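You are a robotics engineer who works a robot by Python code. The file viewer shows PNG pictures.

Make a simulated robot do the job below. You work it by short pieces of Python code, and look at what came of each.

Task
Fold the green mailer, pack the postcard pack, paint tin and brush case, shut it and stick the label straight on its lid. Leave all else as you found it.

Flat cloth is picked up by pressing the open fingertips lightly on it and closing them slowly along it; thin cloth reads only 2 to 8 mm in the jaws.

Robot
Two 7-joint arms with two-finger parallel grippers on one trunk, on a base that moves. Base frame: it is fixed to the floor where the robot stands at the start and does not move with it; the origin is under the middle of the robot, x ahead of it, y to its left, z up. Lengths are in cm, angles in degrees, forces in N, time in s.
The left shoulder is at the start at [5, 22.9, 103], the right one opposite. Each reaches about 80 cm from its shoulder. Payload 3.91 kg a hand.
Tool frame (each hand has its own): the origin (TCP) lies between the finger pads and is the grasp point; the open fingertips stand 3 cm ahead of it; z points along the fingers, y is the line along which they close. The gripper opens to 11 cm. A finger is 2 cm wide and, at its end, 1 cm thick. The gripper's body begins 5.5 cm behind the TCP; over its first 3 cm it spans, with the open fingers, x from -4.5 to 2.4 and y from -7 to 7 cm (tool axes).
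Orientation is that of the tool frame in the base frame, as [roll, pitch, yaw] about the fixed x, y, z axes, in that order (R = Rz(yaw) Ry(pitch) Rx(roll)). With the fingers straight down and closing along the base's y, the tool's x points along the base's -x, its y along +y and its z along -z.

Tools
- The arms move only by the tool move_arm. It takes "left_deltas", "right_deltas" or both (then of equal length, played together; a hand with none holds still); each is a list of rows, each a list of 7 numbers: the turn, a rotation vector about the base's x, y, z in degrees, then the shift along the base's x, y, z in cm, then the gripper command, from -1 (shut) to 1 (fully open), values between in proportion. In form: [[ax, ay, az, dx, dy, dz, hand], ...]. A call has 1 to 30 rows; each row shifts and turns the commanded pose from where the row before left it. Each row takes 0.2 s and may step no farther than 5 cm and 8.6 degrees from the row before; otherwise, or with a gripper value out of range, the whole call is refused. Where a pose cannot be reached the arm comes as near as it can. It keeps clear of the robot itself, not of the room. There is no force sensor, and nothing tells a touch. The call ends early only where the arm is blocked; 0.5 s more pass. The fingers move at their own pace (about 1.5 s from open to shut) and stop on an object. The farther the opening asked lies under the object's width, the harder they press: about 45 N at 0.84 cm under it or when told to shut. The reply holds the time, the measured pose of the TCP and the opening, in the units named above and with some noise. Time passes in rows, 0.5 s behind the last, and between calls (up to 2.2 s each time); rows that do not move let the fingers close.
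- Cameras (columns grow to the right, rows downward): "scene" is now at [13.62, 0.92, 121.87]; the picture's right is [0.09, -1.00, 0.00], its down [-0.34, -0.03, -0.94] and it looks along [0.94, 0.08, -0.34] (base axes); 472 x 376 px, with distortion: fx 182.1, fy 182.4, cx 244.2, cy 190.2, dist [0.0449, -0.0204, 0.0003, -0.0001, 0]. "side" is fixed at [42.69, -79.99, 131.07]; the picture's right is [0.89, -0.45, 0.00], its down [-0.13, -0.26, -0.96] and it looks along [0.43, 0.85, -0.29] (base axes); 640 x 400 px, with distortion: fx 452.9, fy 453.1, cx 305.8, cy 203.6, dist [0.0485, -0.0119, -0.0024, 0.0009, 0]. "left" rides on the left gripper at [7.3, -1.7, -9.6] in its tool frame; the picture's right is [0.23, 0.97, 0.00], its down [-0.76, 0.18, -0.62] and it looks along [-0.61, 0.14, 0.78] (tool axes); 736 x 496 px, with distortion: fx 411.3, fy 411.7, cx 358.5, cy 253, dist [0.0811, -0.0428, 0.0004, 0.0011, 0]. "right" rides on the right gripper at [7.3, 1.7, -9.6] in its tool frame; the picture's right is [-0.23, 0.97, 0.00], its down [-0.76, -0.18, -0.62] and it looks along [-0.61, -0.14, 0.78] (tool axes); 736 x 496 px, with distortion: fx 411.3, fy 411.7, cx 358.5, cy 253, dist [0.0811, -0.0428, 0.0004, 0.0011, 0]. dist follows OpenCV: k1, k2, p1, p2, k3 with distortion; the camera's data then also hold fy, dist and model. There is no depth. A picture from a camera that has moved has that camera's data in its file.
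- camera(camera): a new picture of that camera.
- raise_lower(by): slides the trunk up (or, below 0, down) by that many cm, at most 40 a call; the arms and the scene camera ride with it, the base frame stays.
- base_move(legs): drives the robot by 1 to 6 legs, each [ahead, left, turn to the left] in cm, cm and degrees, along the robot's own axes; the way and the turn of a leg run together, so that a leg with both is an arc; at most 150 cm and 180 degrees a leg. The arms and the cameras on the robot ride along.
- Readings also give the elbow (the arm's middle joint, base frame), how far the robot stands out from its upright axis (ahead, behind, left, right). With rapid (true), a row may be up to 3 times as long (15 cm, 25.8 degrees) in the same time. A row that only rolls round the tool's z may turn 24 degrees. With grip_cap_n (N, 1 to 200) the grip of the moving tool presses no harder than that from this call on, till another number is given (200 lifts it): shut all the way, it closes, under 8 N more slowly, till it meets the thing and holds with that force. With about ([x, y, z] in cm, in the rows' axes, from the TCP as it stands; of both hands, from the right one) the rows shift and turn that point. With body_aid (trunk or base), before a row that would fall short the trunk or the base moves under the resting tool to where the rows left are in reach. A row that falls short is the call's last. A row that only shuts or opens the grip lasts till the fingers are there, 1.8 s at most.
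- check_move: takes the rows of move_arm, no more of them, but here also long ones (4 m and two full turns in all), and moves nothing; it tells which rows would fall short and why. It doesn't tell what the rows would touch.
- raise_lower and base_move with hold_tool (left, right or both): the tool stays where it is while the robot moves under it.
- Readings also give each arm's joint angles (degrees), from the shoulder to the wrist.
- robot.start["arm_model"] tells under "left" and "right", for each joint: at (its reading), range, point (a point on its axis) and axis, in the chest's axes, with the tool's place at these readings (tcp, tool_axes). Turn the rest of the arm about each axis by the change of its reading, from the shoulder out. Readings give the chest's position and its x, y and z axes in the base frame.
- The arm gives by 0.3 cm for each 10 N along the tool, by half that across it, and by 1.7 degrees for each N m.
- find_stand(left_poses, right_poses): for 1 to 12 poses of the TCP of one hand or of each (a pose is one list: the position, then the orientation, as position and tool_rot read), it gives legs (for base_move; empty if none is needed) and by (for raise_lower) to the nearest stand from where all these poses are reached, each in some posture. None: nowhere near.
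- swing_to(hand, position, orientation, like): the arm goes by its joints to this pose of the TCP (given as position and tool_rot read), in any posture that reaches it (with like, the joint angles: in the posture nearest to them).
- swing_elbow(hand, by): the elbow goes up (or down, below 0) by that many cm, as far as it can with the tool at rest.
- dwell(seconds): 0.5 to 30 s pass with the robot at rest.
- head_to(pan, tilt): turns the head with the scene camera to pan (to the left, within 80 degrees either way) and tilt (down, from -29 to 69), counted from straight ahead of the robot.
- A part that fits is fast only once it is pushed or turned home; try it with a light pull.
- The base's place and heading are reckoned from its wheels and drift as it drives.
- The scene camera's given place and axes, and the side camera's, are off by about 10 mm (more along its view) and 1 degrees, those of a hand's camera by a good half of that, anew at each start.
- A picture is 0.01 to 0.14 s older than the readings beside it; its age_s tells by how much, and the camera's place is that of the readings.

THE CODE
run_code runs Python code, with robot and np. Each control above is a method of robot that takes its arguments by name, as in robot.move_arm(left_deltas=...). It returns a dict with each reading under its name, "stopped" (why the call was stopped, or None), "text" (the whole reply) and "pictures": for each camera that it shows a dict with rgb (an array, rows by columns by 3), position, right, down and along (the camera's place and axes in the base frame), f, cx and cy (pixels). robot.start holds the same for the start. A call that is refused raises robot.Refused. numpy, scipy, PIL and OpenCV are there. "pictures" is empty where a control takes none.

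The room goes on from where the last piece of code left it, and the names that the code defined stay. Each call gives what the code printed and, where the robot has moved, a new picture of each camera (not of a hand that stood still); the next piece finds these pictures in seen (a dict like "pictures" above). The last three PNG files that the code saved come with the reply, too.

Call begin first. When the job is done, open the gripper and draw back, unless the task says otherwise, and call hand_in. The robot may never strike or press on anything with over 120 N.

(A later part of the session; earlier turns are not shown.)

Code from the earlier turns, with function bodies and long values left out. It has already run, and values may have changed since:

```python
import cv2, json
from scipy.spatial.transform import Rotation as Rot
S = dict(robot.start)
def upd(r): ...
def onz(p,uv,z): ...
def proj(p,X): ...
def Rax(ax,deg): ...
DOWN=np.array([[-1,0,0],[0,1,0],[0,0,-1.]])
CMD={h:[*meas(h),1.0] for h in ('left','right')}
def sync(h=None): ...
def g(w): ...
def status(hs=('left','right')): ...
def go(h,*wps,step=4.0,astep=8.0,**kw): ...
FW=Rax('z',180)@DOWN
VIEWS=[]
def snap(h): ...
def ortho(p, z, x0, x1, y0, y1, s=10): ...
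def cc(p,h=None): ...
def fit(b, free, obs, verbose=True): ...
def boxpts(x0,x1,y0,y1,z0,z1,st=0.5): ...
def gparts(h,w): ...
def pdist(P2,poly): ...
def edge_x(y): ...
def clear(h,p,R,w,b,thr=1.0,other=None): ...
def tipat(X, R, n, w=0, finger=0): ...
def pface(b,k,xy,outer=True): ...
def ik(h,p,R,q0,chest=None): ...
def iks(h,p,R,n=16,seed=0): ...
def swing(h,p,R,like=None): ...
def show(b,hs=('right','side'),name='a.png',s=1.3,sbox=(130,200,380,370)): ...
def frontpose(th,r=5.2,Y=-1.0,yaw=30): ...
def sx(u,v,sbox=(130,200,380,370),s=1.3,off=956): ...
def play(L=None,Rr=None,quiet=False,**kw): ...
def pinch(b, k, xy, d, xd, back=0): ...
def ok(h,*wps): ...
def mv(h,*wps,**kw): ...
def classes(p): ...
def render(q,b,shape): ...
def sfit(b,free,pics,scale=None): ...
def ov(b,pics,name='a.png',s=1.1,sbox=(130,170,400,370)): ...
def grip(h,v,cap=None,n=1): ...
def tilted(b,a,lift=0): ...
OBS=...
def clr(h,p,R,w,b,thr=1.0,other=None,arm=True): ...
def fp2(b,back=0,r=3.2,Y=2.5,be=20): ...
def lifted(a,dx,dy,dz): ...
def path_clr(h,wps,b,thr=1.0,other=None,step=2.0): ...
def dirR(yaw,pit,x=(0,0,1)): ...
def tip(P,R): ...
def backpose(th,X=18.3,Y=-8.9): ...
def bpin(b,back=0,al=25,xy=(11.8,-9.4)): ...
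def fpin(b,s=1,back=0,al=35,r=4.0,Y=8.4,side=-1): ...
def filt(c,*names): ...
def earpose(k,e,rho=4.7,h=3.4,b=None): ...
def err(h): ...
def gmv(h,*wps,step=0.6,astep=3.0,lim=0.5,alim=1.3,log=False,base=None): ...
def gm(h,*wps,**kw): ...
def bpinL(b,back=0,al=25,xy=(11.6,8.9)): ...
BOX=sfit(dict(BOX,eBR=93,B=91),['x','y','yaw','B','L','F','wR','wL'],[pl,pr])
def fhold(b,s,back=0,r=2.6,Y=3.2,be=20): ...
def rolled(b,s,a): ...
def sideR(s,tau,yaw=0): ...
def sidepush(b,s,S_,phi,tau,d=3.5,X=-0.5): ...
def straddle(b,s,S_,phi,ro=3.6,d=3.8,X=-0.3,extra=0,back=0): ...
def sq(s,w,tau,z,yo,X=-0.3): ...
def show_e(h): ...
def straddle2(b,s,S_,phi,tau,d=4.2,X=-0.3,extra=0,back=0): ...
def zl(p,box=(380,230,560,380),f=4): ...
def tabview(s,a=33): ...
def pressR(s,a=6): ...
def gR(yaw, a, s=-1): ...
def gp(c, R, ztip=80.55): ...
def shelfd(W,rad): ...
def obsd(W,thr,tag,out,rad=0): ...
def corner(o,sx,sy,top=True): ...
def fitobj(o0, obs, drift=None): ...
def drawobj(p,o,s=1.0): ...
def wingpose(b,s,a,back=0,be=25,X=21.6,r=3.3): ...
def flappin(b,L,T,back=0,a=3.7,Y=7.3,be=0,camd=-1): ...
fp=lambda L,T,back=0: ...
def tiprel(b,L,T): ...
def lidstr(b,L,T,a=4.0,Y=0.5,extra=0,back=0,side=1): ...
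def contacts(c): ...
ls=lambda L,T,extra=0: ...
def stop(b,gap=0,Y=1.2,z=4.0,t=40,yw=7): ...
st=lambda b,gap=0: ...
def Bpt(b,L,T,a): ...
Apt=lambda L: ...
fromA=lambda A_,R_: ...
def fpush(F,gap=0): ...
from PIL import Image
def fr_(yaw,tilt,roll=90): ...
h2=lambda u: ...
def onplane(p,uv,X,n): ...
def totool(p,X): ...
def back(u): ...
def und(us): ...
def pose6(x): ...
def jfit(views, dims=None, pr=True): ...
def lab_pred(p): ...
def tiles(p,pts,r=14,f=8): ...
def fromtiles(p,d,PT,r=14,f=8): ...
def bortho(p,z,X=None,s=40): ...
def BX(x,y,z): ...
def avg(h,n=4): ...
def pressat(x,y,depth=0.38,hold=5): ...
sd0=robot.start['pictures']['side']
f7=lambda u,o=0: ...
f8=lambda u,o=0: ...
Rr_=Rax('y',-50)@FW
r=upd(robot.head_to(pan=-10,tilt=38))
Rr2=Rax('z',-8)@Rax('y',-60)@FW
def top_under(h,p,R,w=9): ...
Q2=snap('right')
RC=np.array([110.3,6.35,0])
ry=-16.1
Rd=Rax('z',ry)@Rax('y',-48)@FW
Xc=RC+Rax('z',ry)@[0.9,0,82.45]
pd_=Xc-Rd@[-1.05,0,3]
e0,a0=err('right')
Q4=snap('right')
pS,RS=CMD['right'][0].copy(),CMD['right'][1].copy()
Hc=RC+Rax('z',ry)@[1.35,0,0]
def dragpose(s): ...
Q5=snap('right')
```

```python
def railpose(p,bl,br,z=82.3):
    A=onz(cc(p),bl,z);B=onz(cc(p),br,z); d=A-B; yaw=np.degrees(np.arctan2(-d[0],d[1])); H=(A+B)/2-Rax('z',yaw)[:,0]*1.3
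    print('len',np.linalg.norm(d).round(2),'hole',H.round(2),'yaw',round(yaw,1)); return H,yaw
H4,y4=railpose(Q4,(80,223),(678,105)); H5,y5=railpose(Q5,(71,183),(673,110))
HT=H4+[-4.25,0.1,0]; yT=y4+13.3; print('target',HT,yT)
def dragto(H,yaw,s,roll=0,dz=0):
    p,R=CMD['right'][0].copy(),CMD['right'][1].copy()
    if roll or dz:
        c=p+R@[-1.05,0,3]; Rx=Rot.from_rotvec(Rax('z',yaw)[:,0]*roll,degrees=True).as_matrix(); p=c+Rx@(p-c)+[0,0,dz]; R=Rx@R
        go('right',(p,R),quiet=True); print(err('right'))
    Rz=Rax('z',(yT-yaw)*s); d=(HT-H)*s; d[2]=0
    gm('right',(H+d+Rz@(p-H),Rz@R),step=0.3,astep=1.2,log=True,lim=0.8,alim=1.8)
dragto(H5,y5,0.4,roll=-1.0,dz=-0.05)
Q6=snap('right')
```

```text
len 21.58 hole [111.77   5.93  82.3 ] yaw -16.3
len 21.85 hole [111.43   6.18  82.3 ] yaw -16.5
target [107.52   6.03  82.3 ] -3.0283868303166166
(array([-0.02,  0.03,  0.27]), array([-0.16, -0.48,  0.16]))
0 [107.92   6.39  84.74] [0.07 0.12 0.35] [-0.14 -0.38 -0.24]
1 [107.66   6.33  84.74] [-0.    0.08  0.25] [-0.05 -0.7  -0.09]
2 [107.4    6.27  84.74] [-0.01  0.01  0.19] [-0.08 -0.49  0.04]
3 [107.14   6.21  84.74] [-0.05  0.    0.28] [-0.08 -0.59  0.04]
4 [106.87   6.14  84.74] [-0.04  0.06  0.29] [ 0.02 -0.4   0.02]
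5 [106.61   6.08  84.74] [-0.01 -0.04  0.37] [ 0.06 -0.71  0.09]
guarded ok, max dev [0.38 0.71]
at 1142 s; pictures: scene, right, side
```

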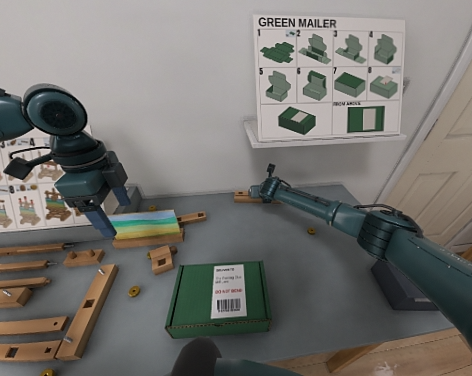

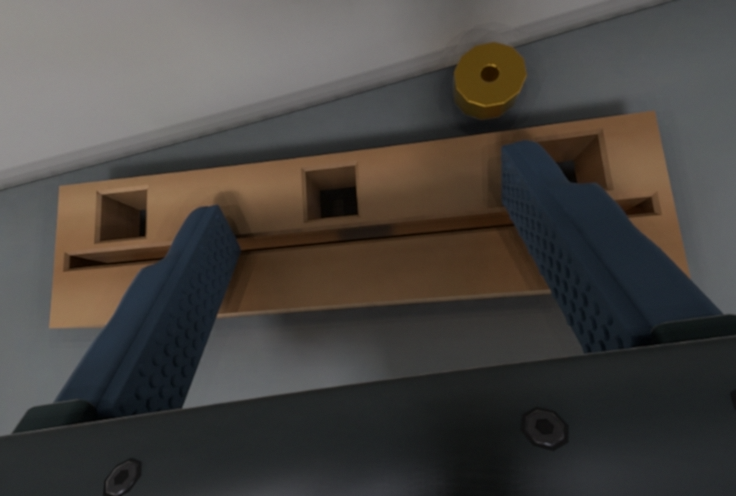

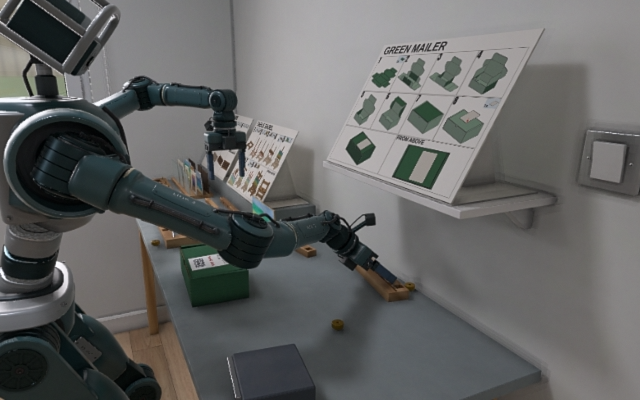

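```python
H6,y6=railpose(Q6,(59,186),(655,112))
dragto(H6,y6,1.0)
Q7=snap('right')
Image.fromarray(np.hstack([zl(sd0,(330,230,450,340),8),zl(snap('side'),(330,230,450,340),8)])).save('a.png')
```

```text
len 21.75 hole [109.85   6.62  82.3 ] yaw -10.8
0 [106.36   5.97  84.74] [-0.1   0.07  0.27] [ 0.01 -0.7   0.05]
1 [106.12   5.86  84.74] [-0.1  -0.02  0.27] [ 0.1  -0.4  -0.04]
2 [105.87   5.74  84.74] [ 0.04 -0.07  0.19] [ 0.25 -0.31  0.15]
3 [105.62   5.63  84.74] [-0.11  0.09  0.27] [-0.09 -0.4   0.01]
4 [105.38   5.52  84.74] [0.04 0.14 0.13] [-0.02 -0.8   0.02]
5 [105.13   5.4   84.74] [-0.06  0.14  0.17] [ 0.13 -0.7   0.11]
6 [104.88   5.29  84.74] [0.09 0.   0.3 ] [ 0.   -0.6  -0.01]
7 [104.63   5.17  84.74] [-0.    0.15  0.3 ] [ 0.14 -0.49 -0.12]
8 [104.39   5.06  84.74] [0.   0.14 0.34] [ 0.17 -0.89 -0.08]
guarded ok, max dev [0.37 0.91]
at 1148 s; pictures: scene, right, side, a.png
```

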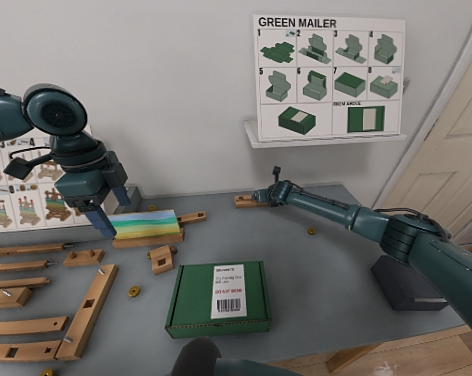

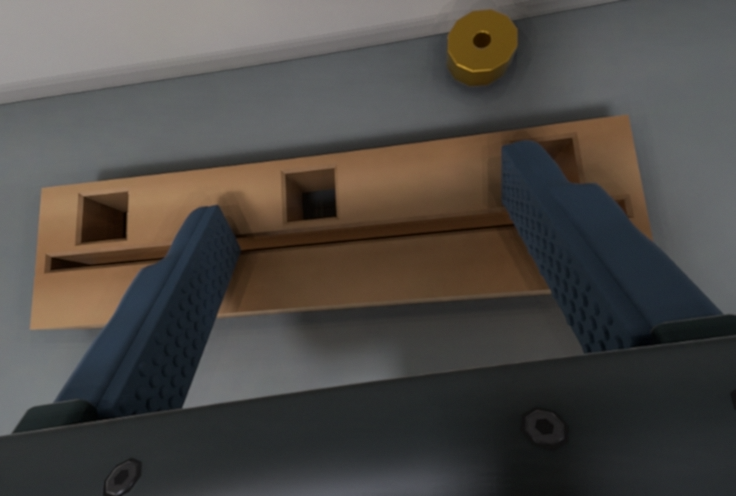

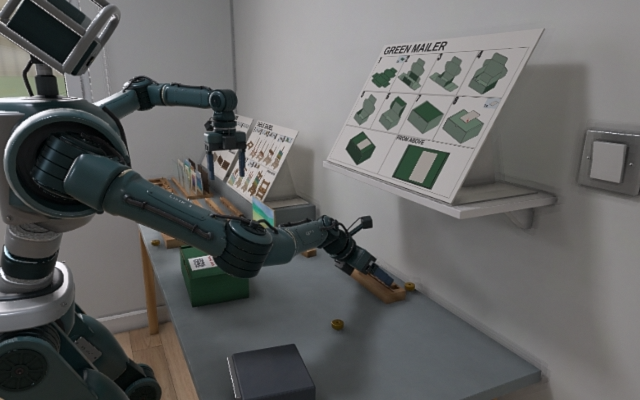

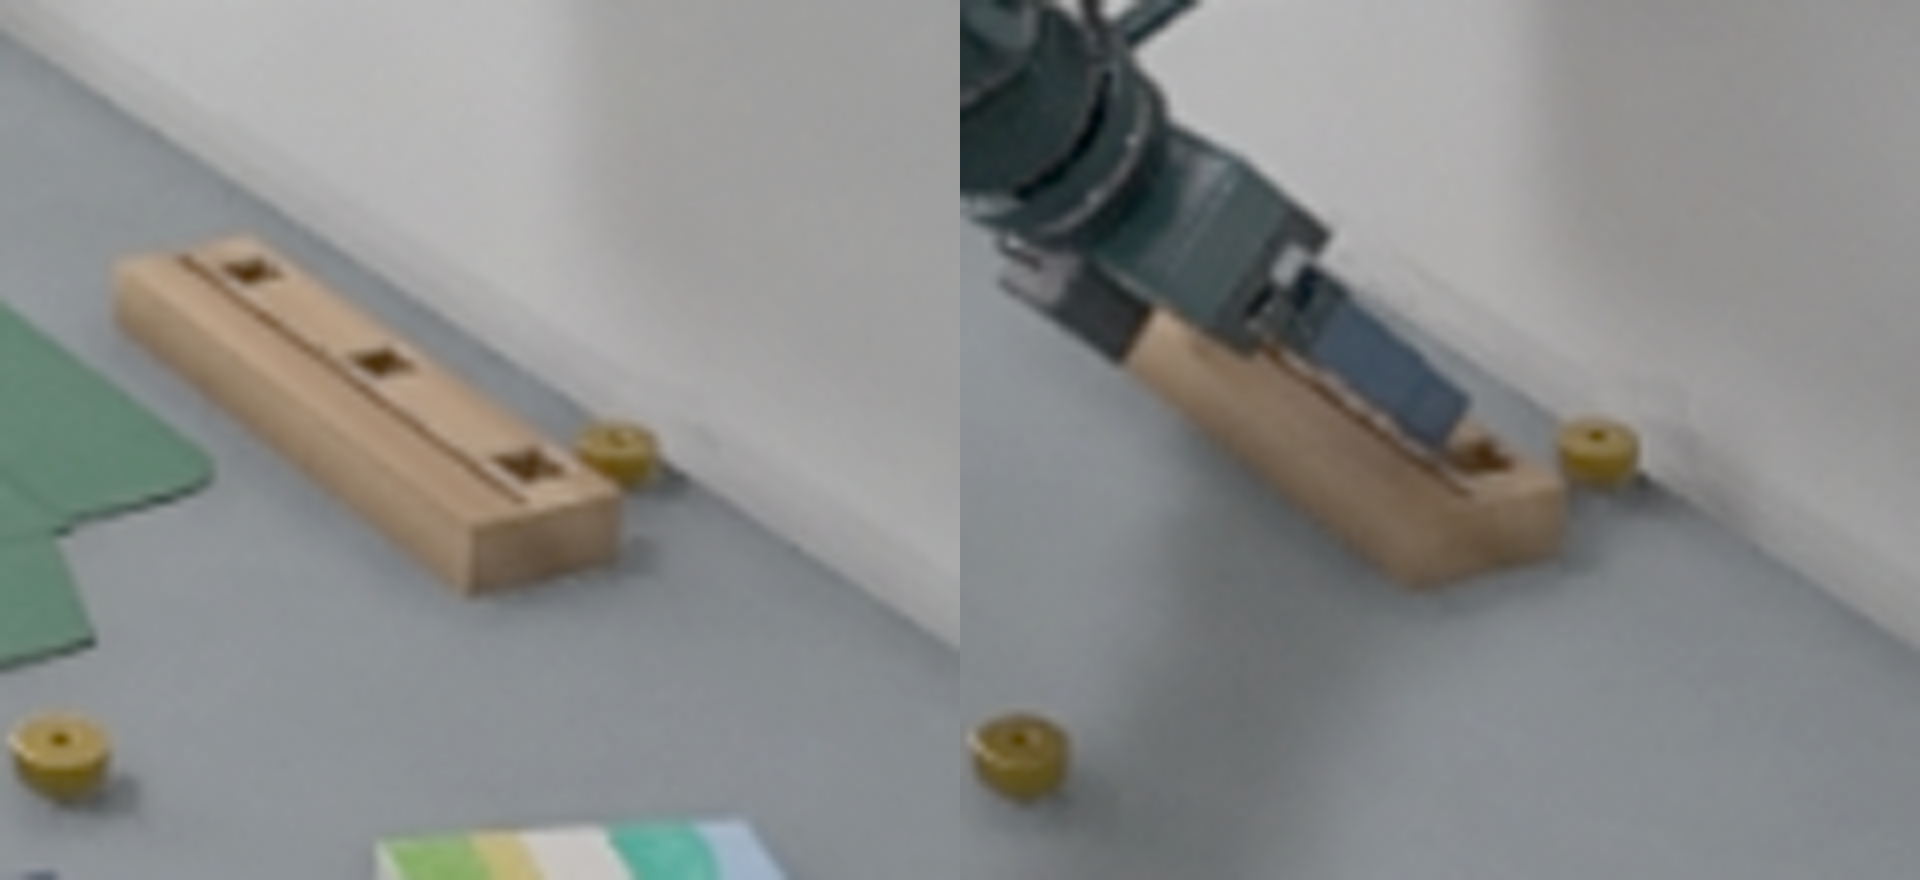

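```python
H7,y7=railpose(Q7,(42,188),(629,115))
gm('right',(CMD['right'][0]+[0,0,2.5],None),step=0.6,lim=0.8)
mv('right',([92,2,90],Rr_),([82,-4,96],Rr_),step=2.5)
s_=snap('side')
Image.fromarray(np.hstack([zl(sd0,(330,230,450,340),8),zl(s_,(330,230,450,340),8)])).save('a.png')
B1=snap('left')
Image.fromarray(np.hstack([ortho(cc(VIEWS[4]),83.6,72,92,34,54,44),ortho(cc(B1),83.6,72,92,34,54,44)])).save('b.png')
```

```text
len 21.69 hole [107.49   6.9   82.3 ] yaw -3.0
guarded ok, max dev [0.21 0.63]
right pos [82.09 -3.87 96.14] rpy [180.  -50.4   0. ] w 8.99 err [0.09 0.13 0.14] [-0.  -0.4  0. ] J [50.5, 77.5, -68.0, 132.1, 25.7, -58.2, -109.3] elb [48.11, -26.94, 112.6]
at 1154 s; pictures: scene, right, side, a.png, b.png
```

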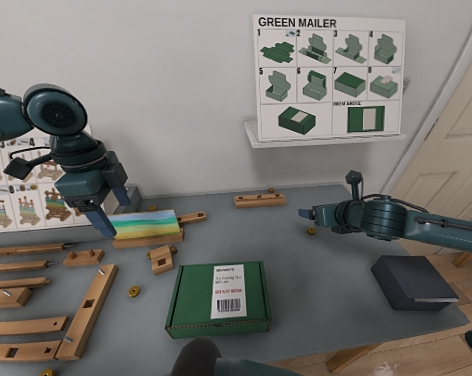

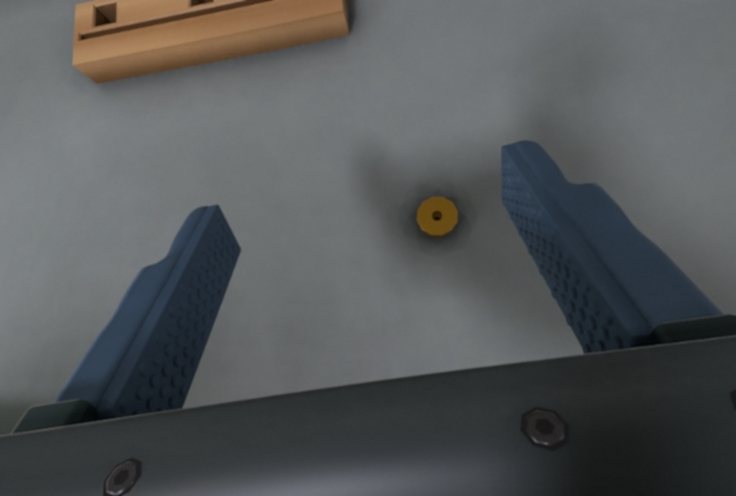

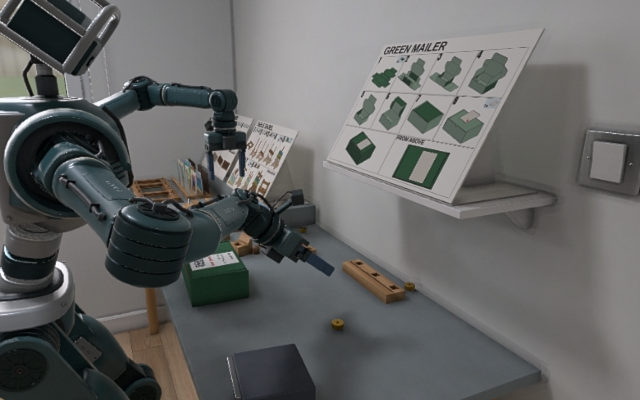

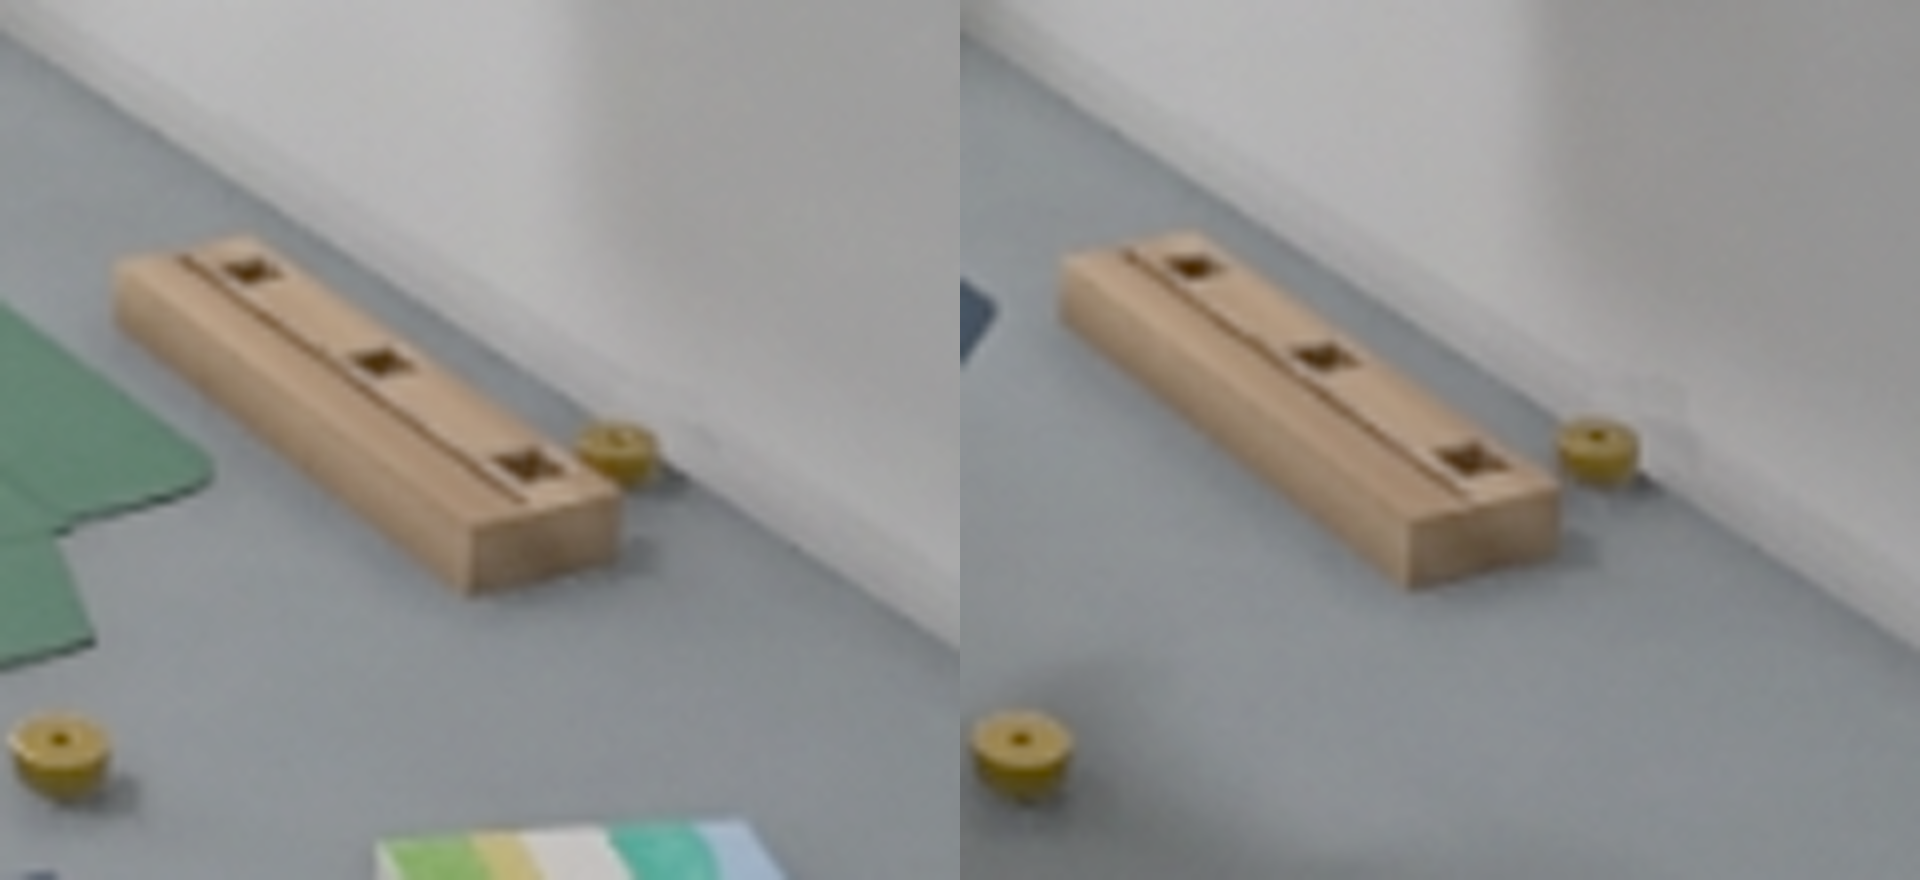

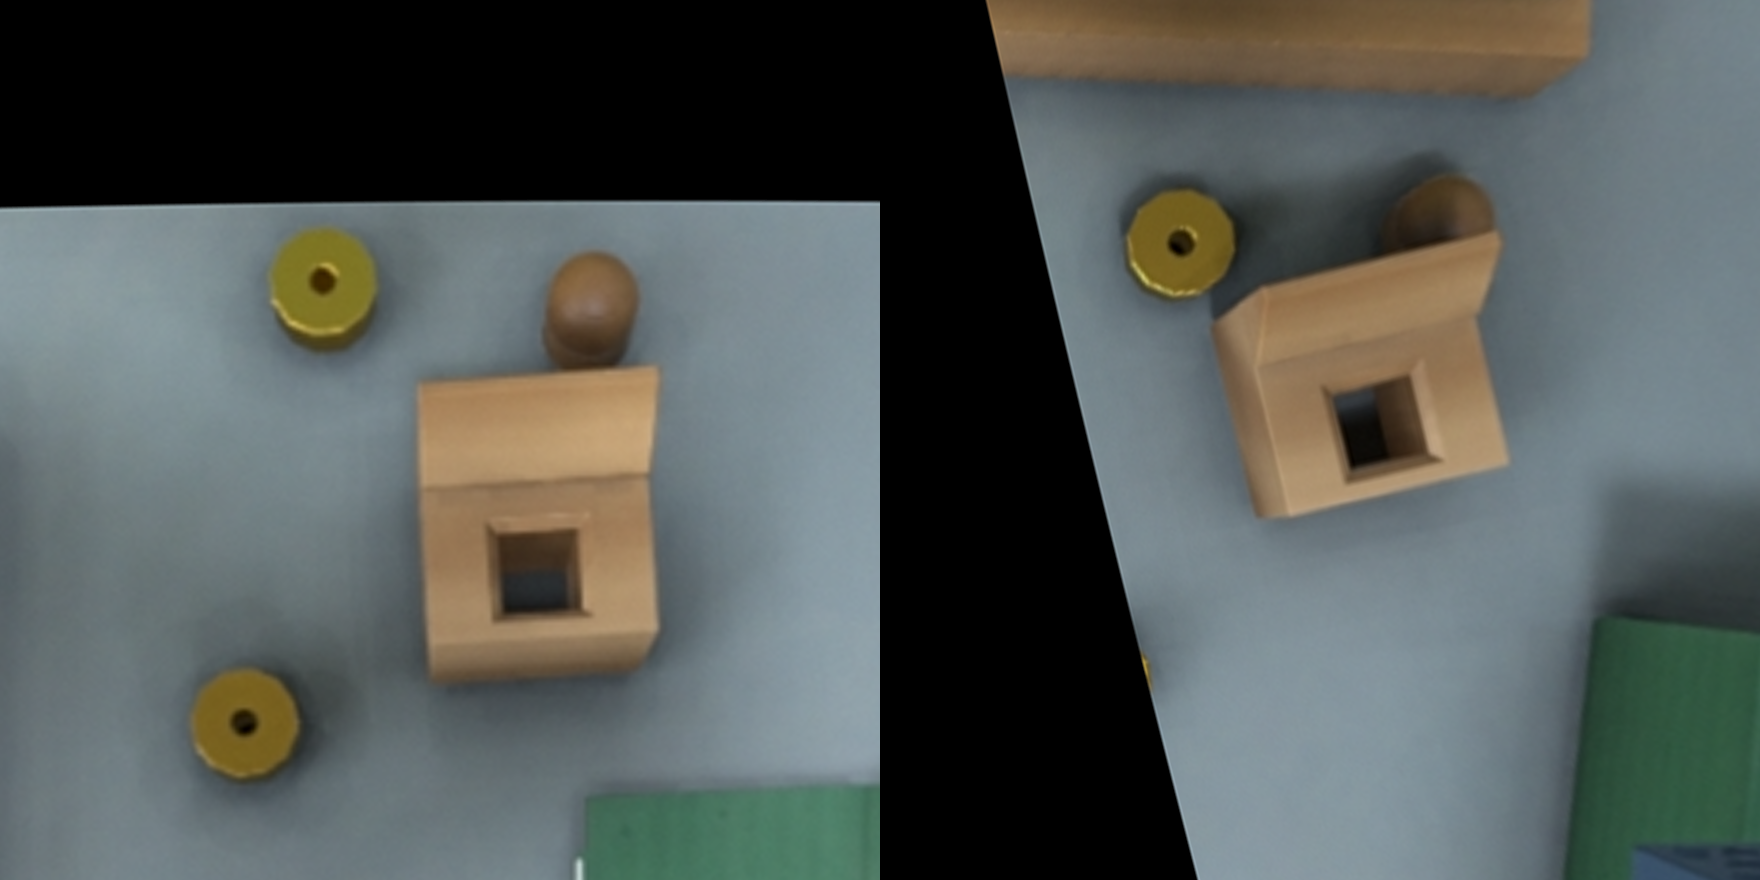

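```python
OBS['block']=(80.2,84.5,39.7,45.8,83.7); OBS['block2']=(84.2,86.6,39.9,46,86); OBS['nut2']=(85.2,87.9,45.8,48.5,81.9); OBS['wknob']=(86,88.2,40,42.5,83)
Rb0=Rax('z',13)@DOWN
pB=np.array([82.4,42.57,84.4])+Rax('z',13)@[0.2,0,0]
wps=[([79,45,102],Rax('z',50)@gR(0,0,1),g(7.4)),(pB+[0,0,13],Rb0),(pB+[0,0,6],Rb0)]
path_clr('left',wps,BOX,thr=2.5)
mv('left',*wps,step=2.5)
B2=snap('left')
im=cv2.resize(B2['rgb'],None,fx=2,fy=2,interpolation=cv2.INTER_CUBIC).copy()
for s in(-1,1):
    P=np.array([[x,s*y,3] for x,y in((-1.05,3.7),(1.05,3.7),(1.05,4.75),(-1.05,4.75),(-1.05,3.7))])@Rb0.T+pB
    for dz in(0,2.2): cv2.polylines(im,[(proj(cc(B2),P+[0,0,dz])*2).round().astype(np.int32)],False,(255,0,0),1)
Image.fromarray(im).save('a.png')
Image.fromarray(ortho(cc(B2),83.6,72,92,34,54,44)).save('b.png')
```

```text
left {'f+:block2': (2.04, 2), 'f-:block2': (1.55, 2)}
left pos [82.51 42.78 90.47] rpy [ 179.6    0.  -166.9] w 7.37 err [-0.08  0.17  0.07] [0.39 0.09 0.1 ] J [101.3, 36.1, -119.2, 100.2, 95.5, -66.7, 73.8] elb [67.46, 65.46, 121.21]
at 1158 s; pictures: scene, left, side, a.png, b.png
```

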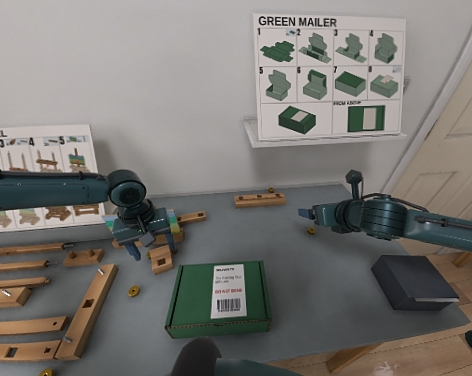

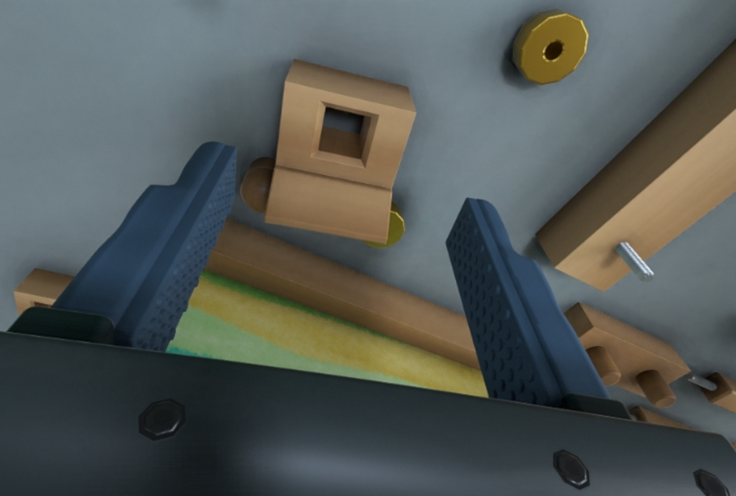

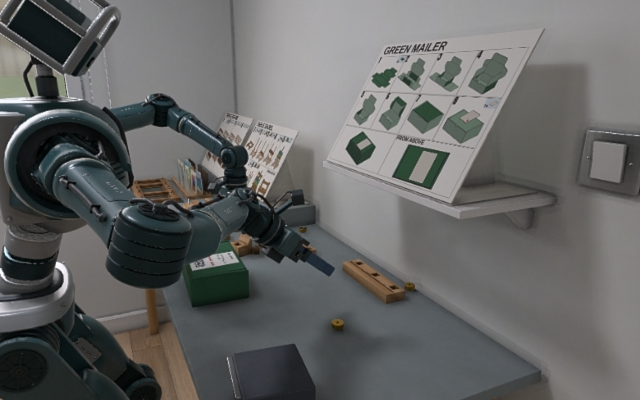

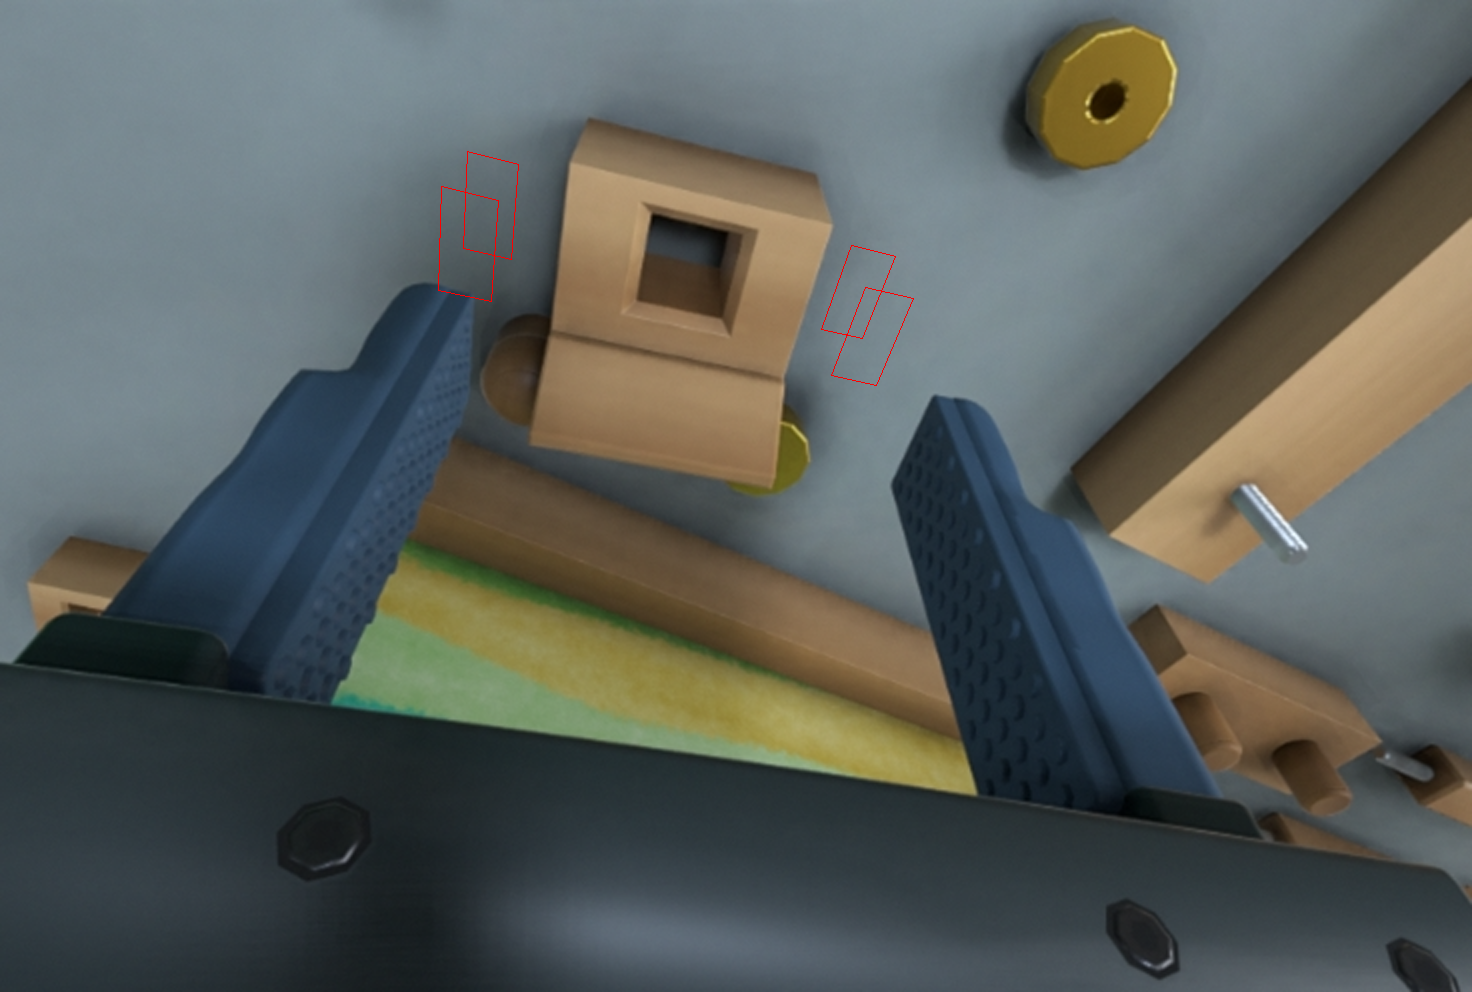

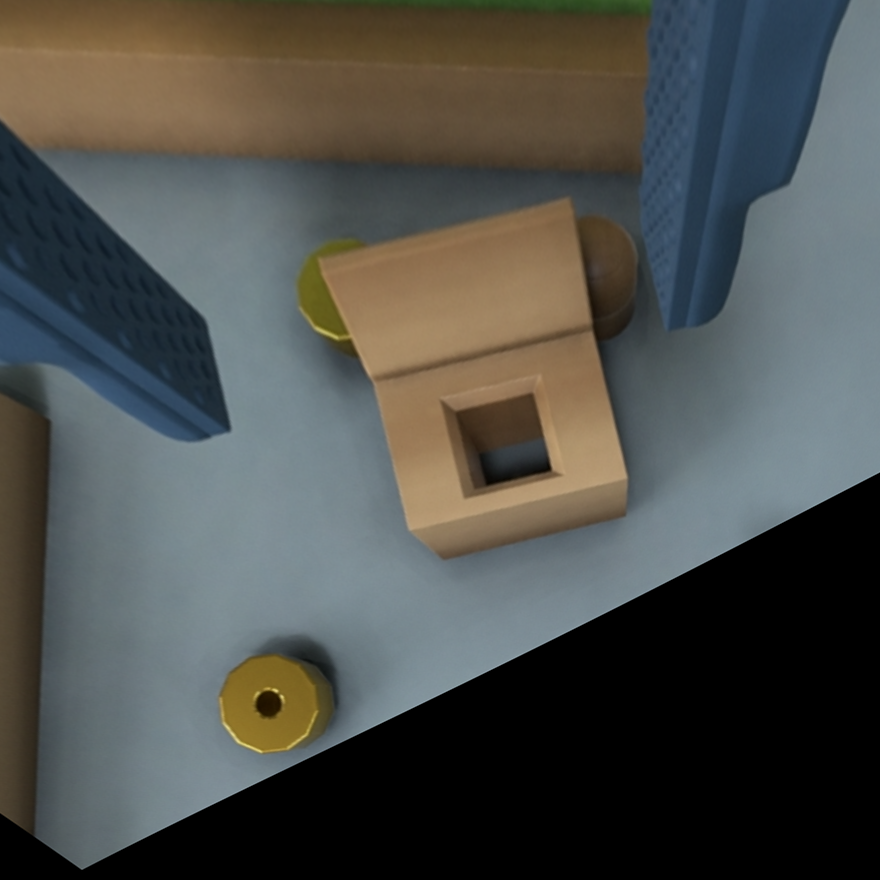

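```python
gm('left',(pB,Rb0),step=0.9)
grip('left',-1,cap=12,n=4); status(['left'])
assert 4.5<S['left_grip_width']<5.6
pB2=pB+[-3.1,-0.9,0]; Rb1=Rax('z',2.7)@DOWN
gm('left',(pB+[-0.1,0,0.4],Rb0),(pB2+[0,0,0.4],Rb1),(pB2+[0,0,0.03],Rb1),step=0.5)
grip('left',g(6.0)); B3=snap('left')
gm('left',(pB2+[0,0,7],Rb1),step=1.0)
mv('left',(pB2+[-2,0,14],Rb1),step=2.5)
B4=snap('left')
Image.fromarray(np.hstack([ortho(cc(VIEWS[4]),83.6,72,92,34,54,44),ortho(cc(B4),83.6,72,92,34,54,44)])).save('b.png')
```

```text
guarded ok, max dev [0.28 0.42]
left width 5.15
left pos [82.49 42.77 84.39] rpy [ 179.6    0.  -166.9] w 5.15 err [-0.1   0.16 -0.01] [0.39 0.09 0.1 ] J [94.1, 33.6, -121.8, 96.0, 90.5, -60.6, 74.4] elb [68.36, 64.58, 118.29]
guarded ok, max dev [0.4  0.42]
left width 5.98
guarded ok, max dev [0.32 0.42]
left pos [77.36 41.82 98.46] rpy [ 179.6    0.  -177.4] w 5.98 err [-0.13  0.11  0.06] [ 0.4   0.02 -0.1 ] J [111.5, 40.9, -115.5, 114.0, 100.6, -73.9, 70.7] elb [64.63, 68.01, 125.63]
at 1175 s; pictures: scene, left, side, b.png
```

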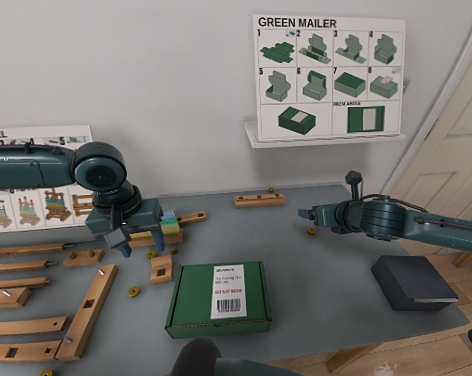

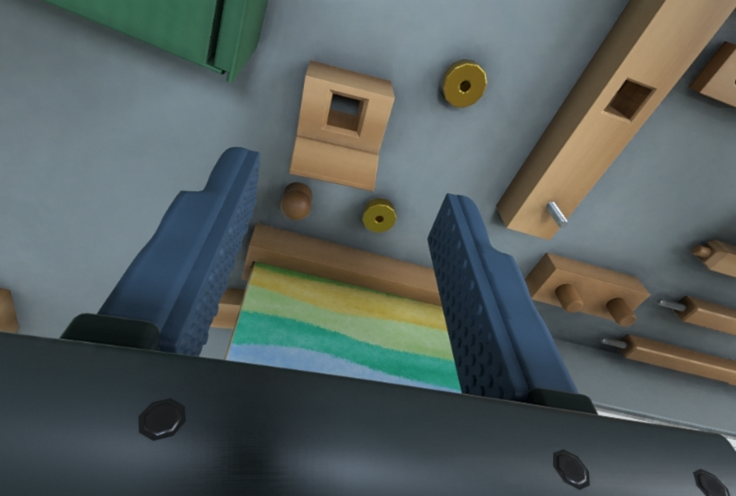

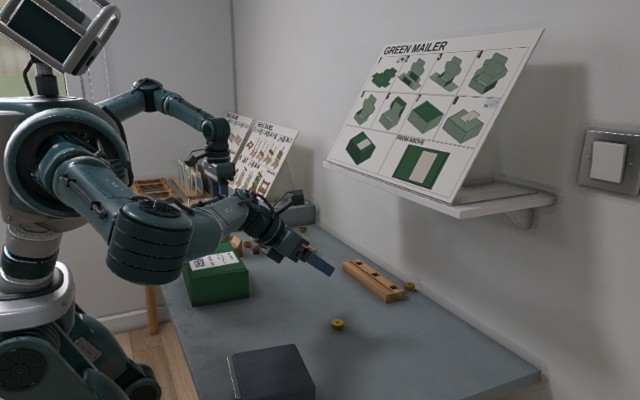

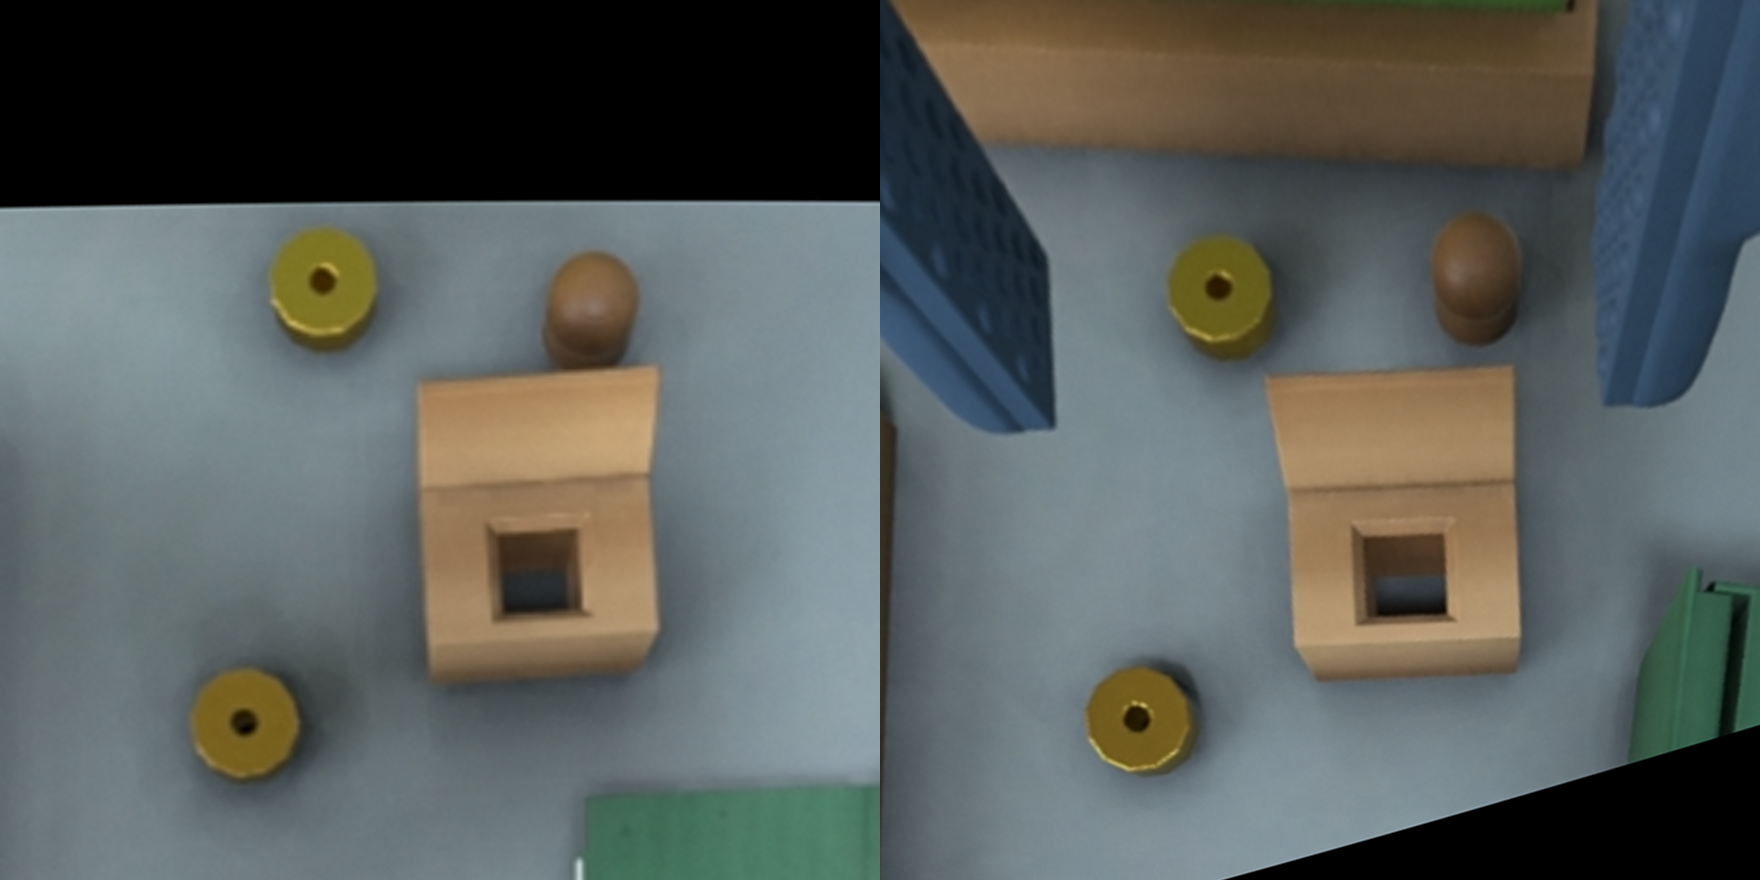

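```python
mv('left',([76,46,106],Rb1,1.0),step=2.5)
mv('right',([82,-4,100],Rr_,1.0),step=2.5)
r=upd(robot.base_move(legs=[[-30,0,0]])); print(r['stopped'],S['robot x, y, heading']); sync()
r=upd(robot.head_to(pan=5,tilt=35)); r=upd(robot.dwell(seconds=8)); status()
s_=snap('side'); ps=snap('scene')
a=sd0['rgb'].astype(float); b=s_['rgb'].astype(float); b*=a[:100,450:].mean((0,1))/b[:100,450:].mean((0,1))
d=np.abs(cv2.GaussianBlur(a,(0,0),0.8)-cv2.GaussianBlur(b,(0,0),0.8)).max(2)
Image.fromarray(cv2.resize(np.clip(d*4,0,255).astype(np.uint8),None,fx=2.4,fy=2.4)).save('a.png')
Image.fromarray(np.vstack([zl(sd0,(110,150,440,340),4),zl(s_,(110,150,440,340),4)])).save('b.png')
Image.fromarray(cv2.resize(ps['rgb'],None,fx=3,fy=3,interpolation=cv2.INTER_CUBIC)).save('c.png')
```

```text
left pos [ 75.93  46.08 105.9 ] rpy [-179.8    0.2 -177.5] w 10.96 err [-0.07  0.08 -0.1 ] [-0.19 -0.21 -0.2 ] J [121.3, 50.4, -112.3, 117.0, 108.4, -83.6, 64.4] elb [60.23, 71.61, 127.79]
right pos [ 82.05  -3.84 100.05] rpy [179.9 -50.3   0.2] w 10.97 err [0.05 0.16 0.05] [-0.06 -0.3   0.12] J [57.6, 79.0, -67.2, 134.3, 34.1, -61.6, -112.9] elb [48.27, -26.9, 113.7]
None [6.18, 25.88, -0.2]
left pos [ 45.76  46.03 105.93] rpy [ 180.     0.  -177.5] w 10.96 err [-0.04  0.   -0.02] [0. 0. 0.] J [121.2, 50.2, -112.3, 116.8, 108.4, -83.7, 64.4] elb [29.67, 71.51, 127.64]
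right pos [51.79 -3.82 99.91] rpy [179.9 -50.3   0.1] w 10.97 err [-0.04  0.01  0.  ] [0. 0. 0.] J [57.6, 79.0, -67.2, 134.3, 34.1, -61.5, -112.9] elb [18.02, -27.19, 114.05]
at 1189 s; pictures: scene, right, left, side, a.png, b.png, c.png
```

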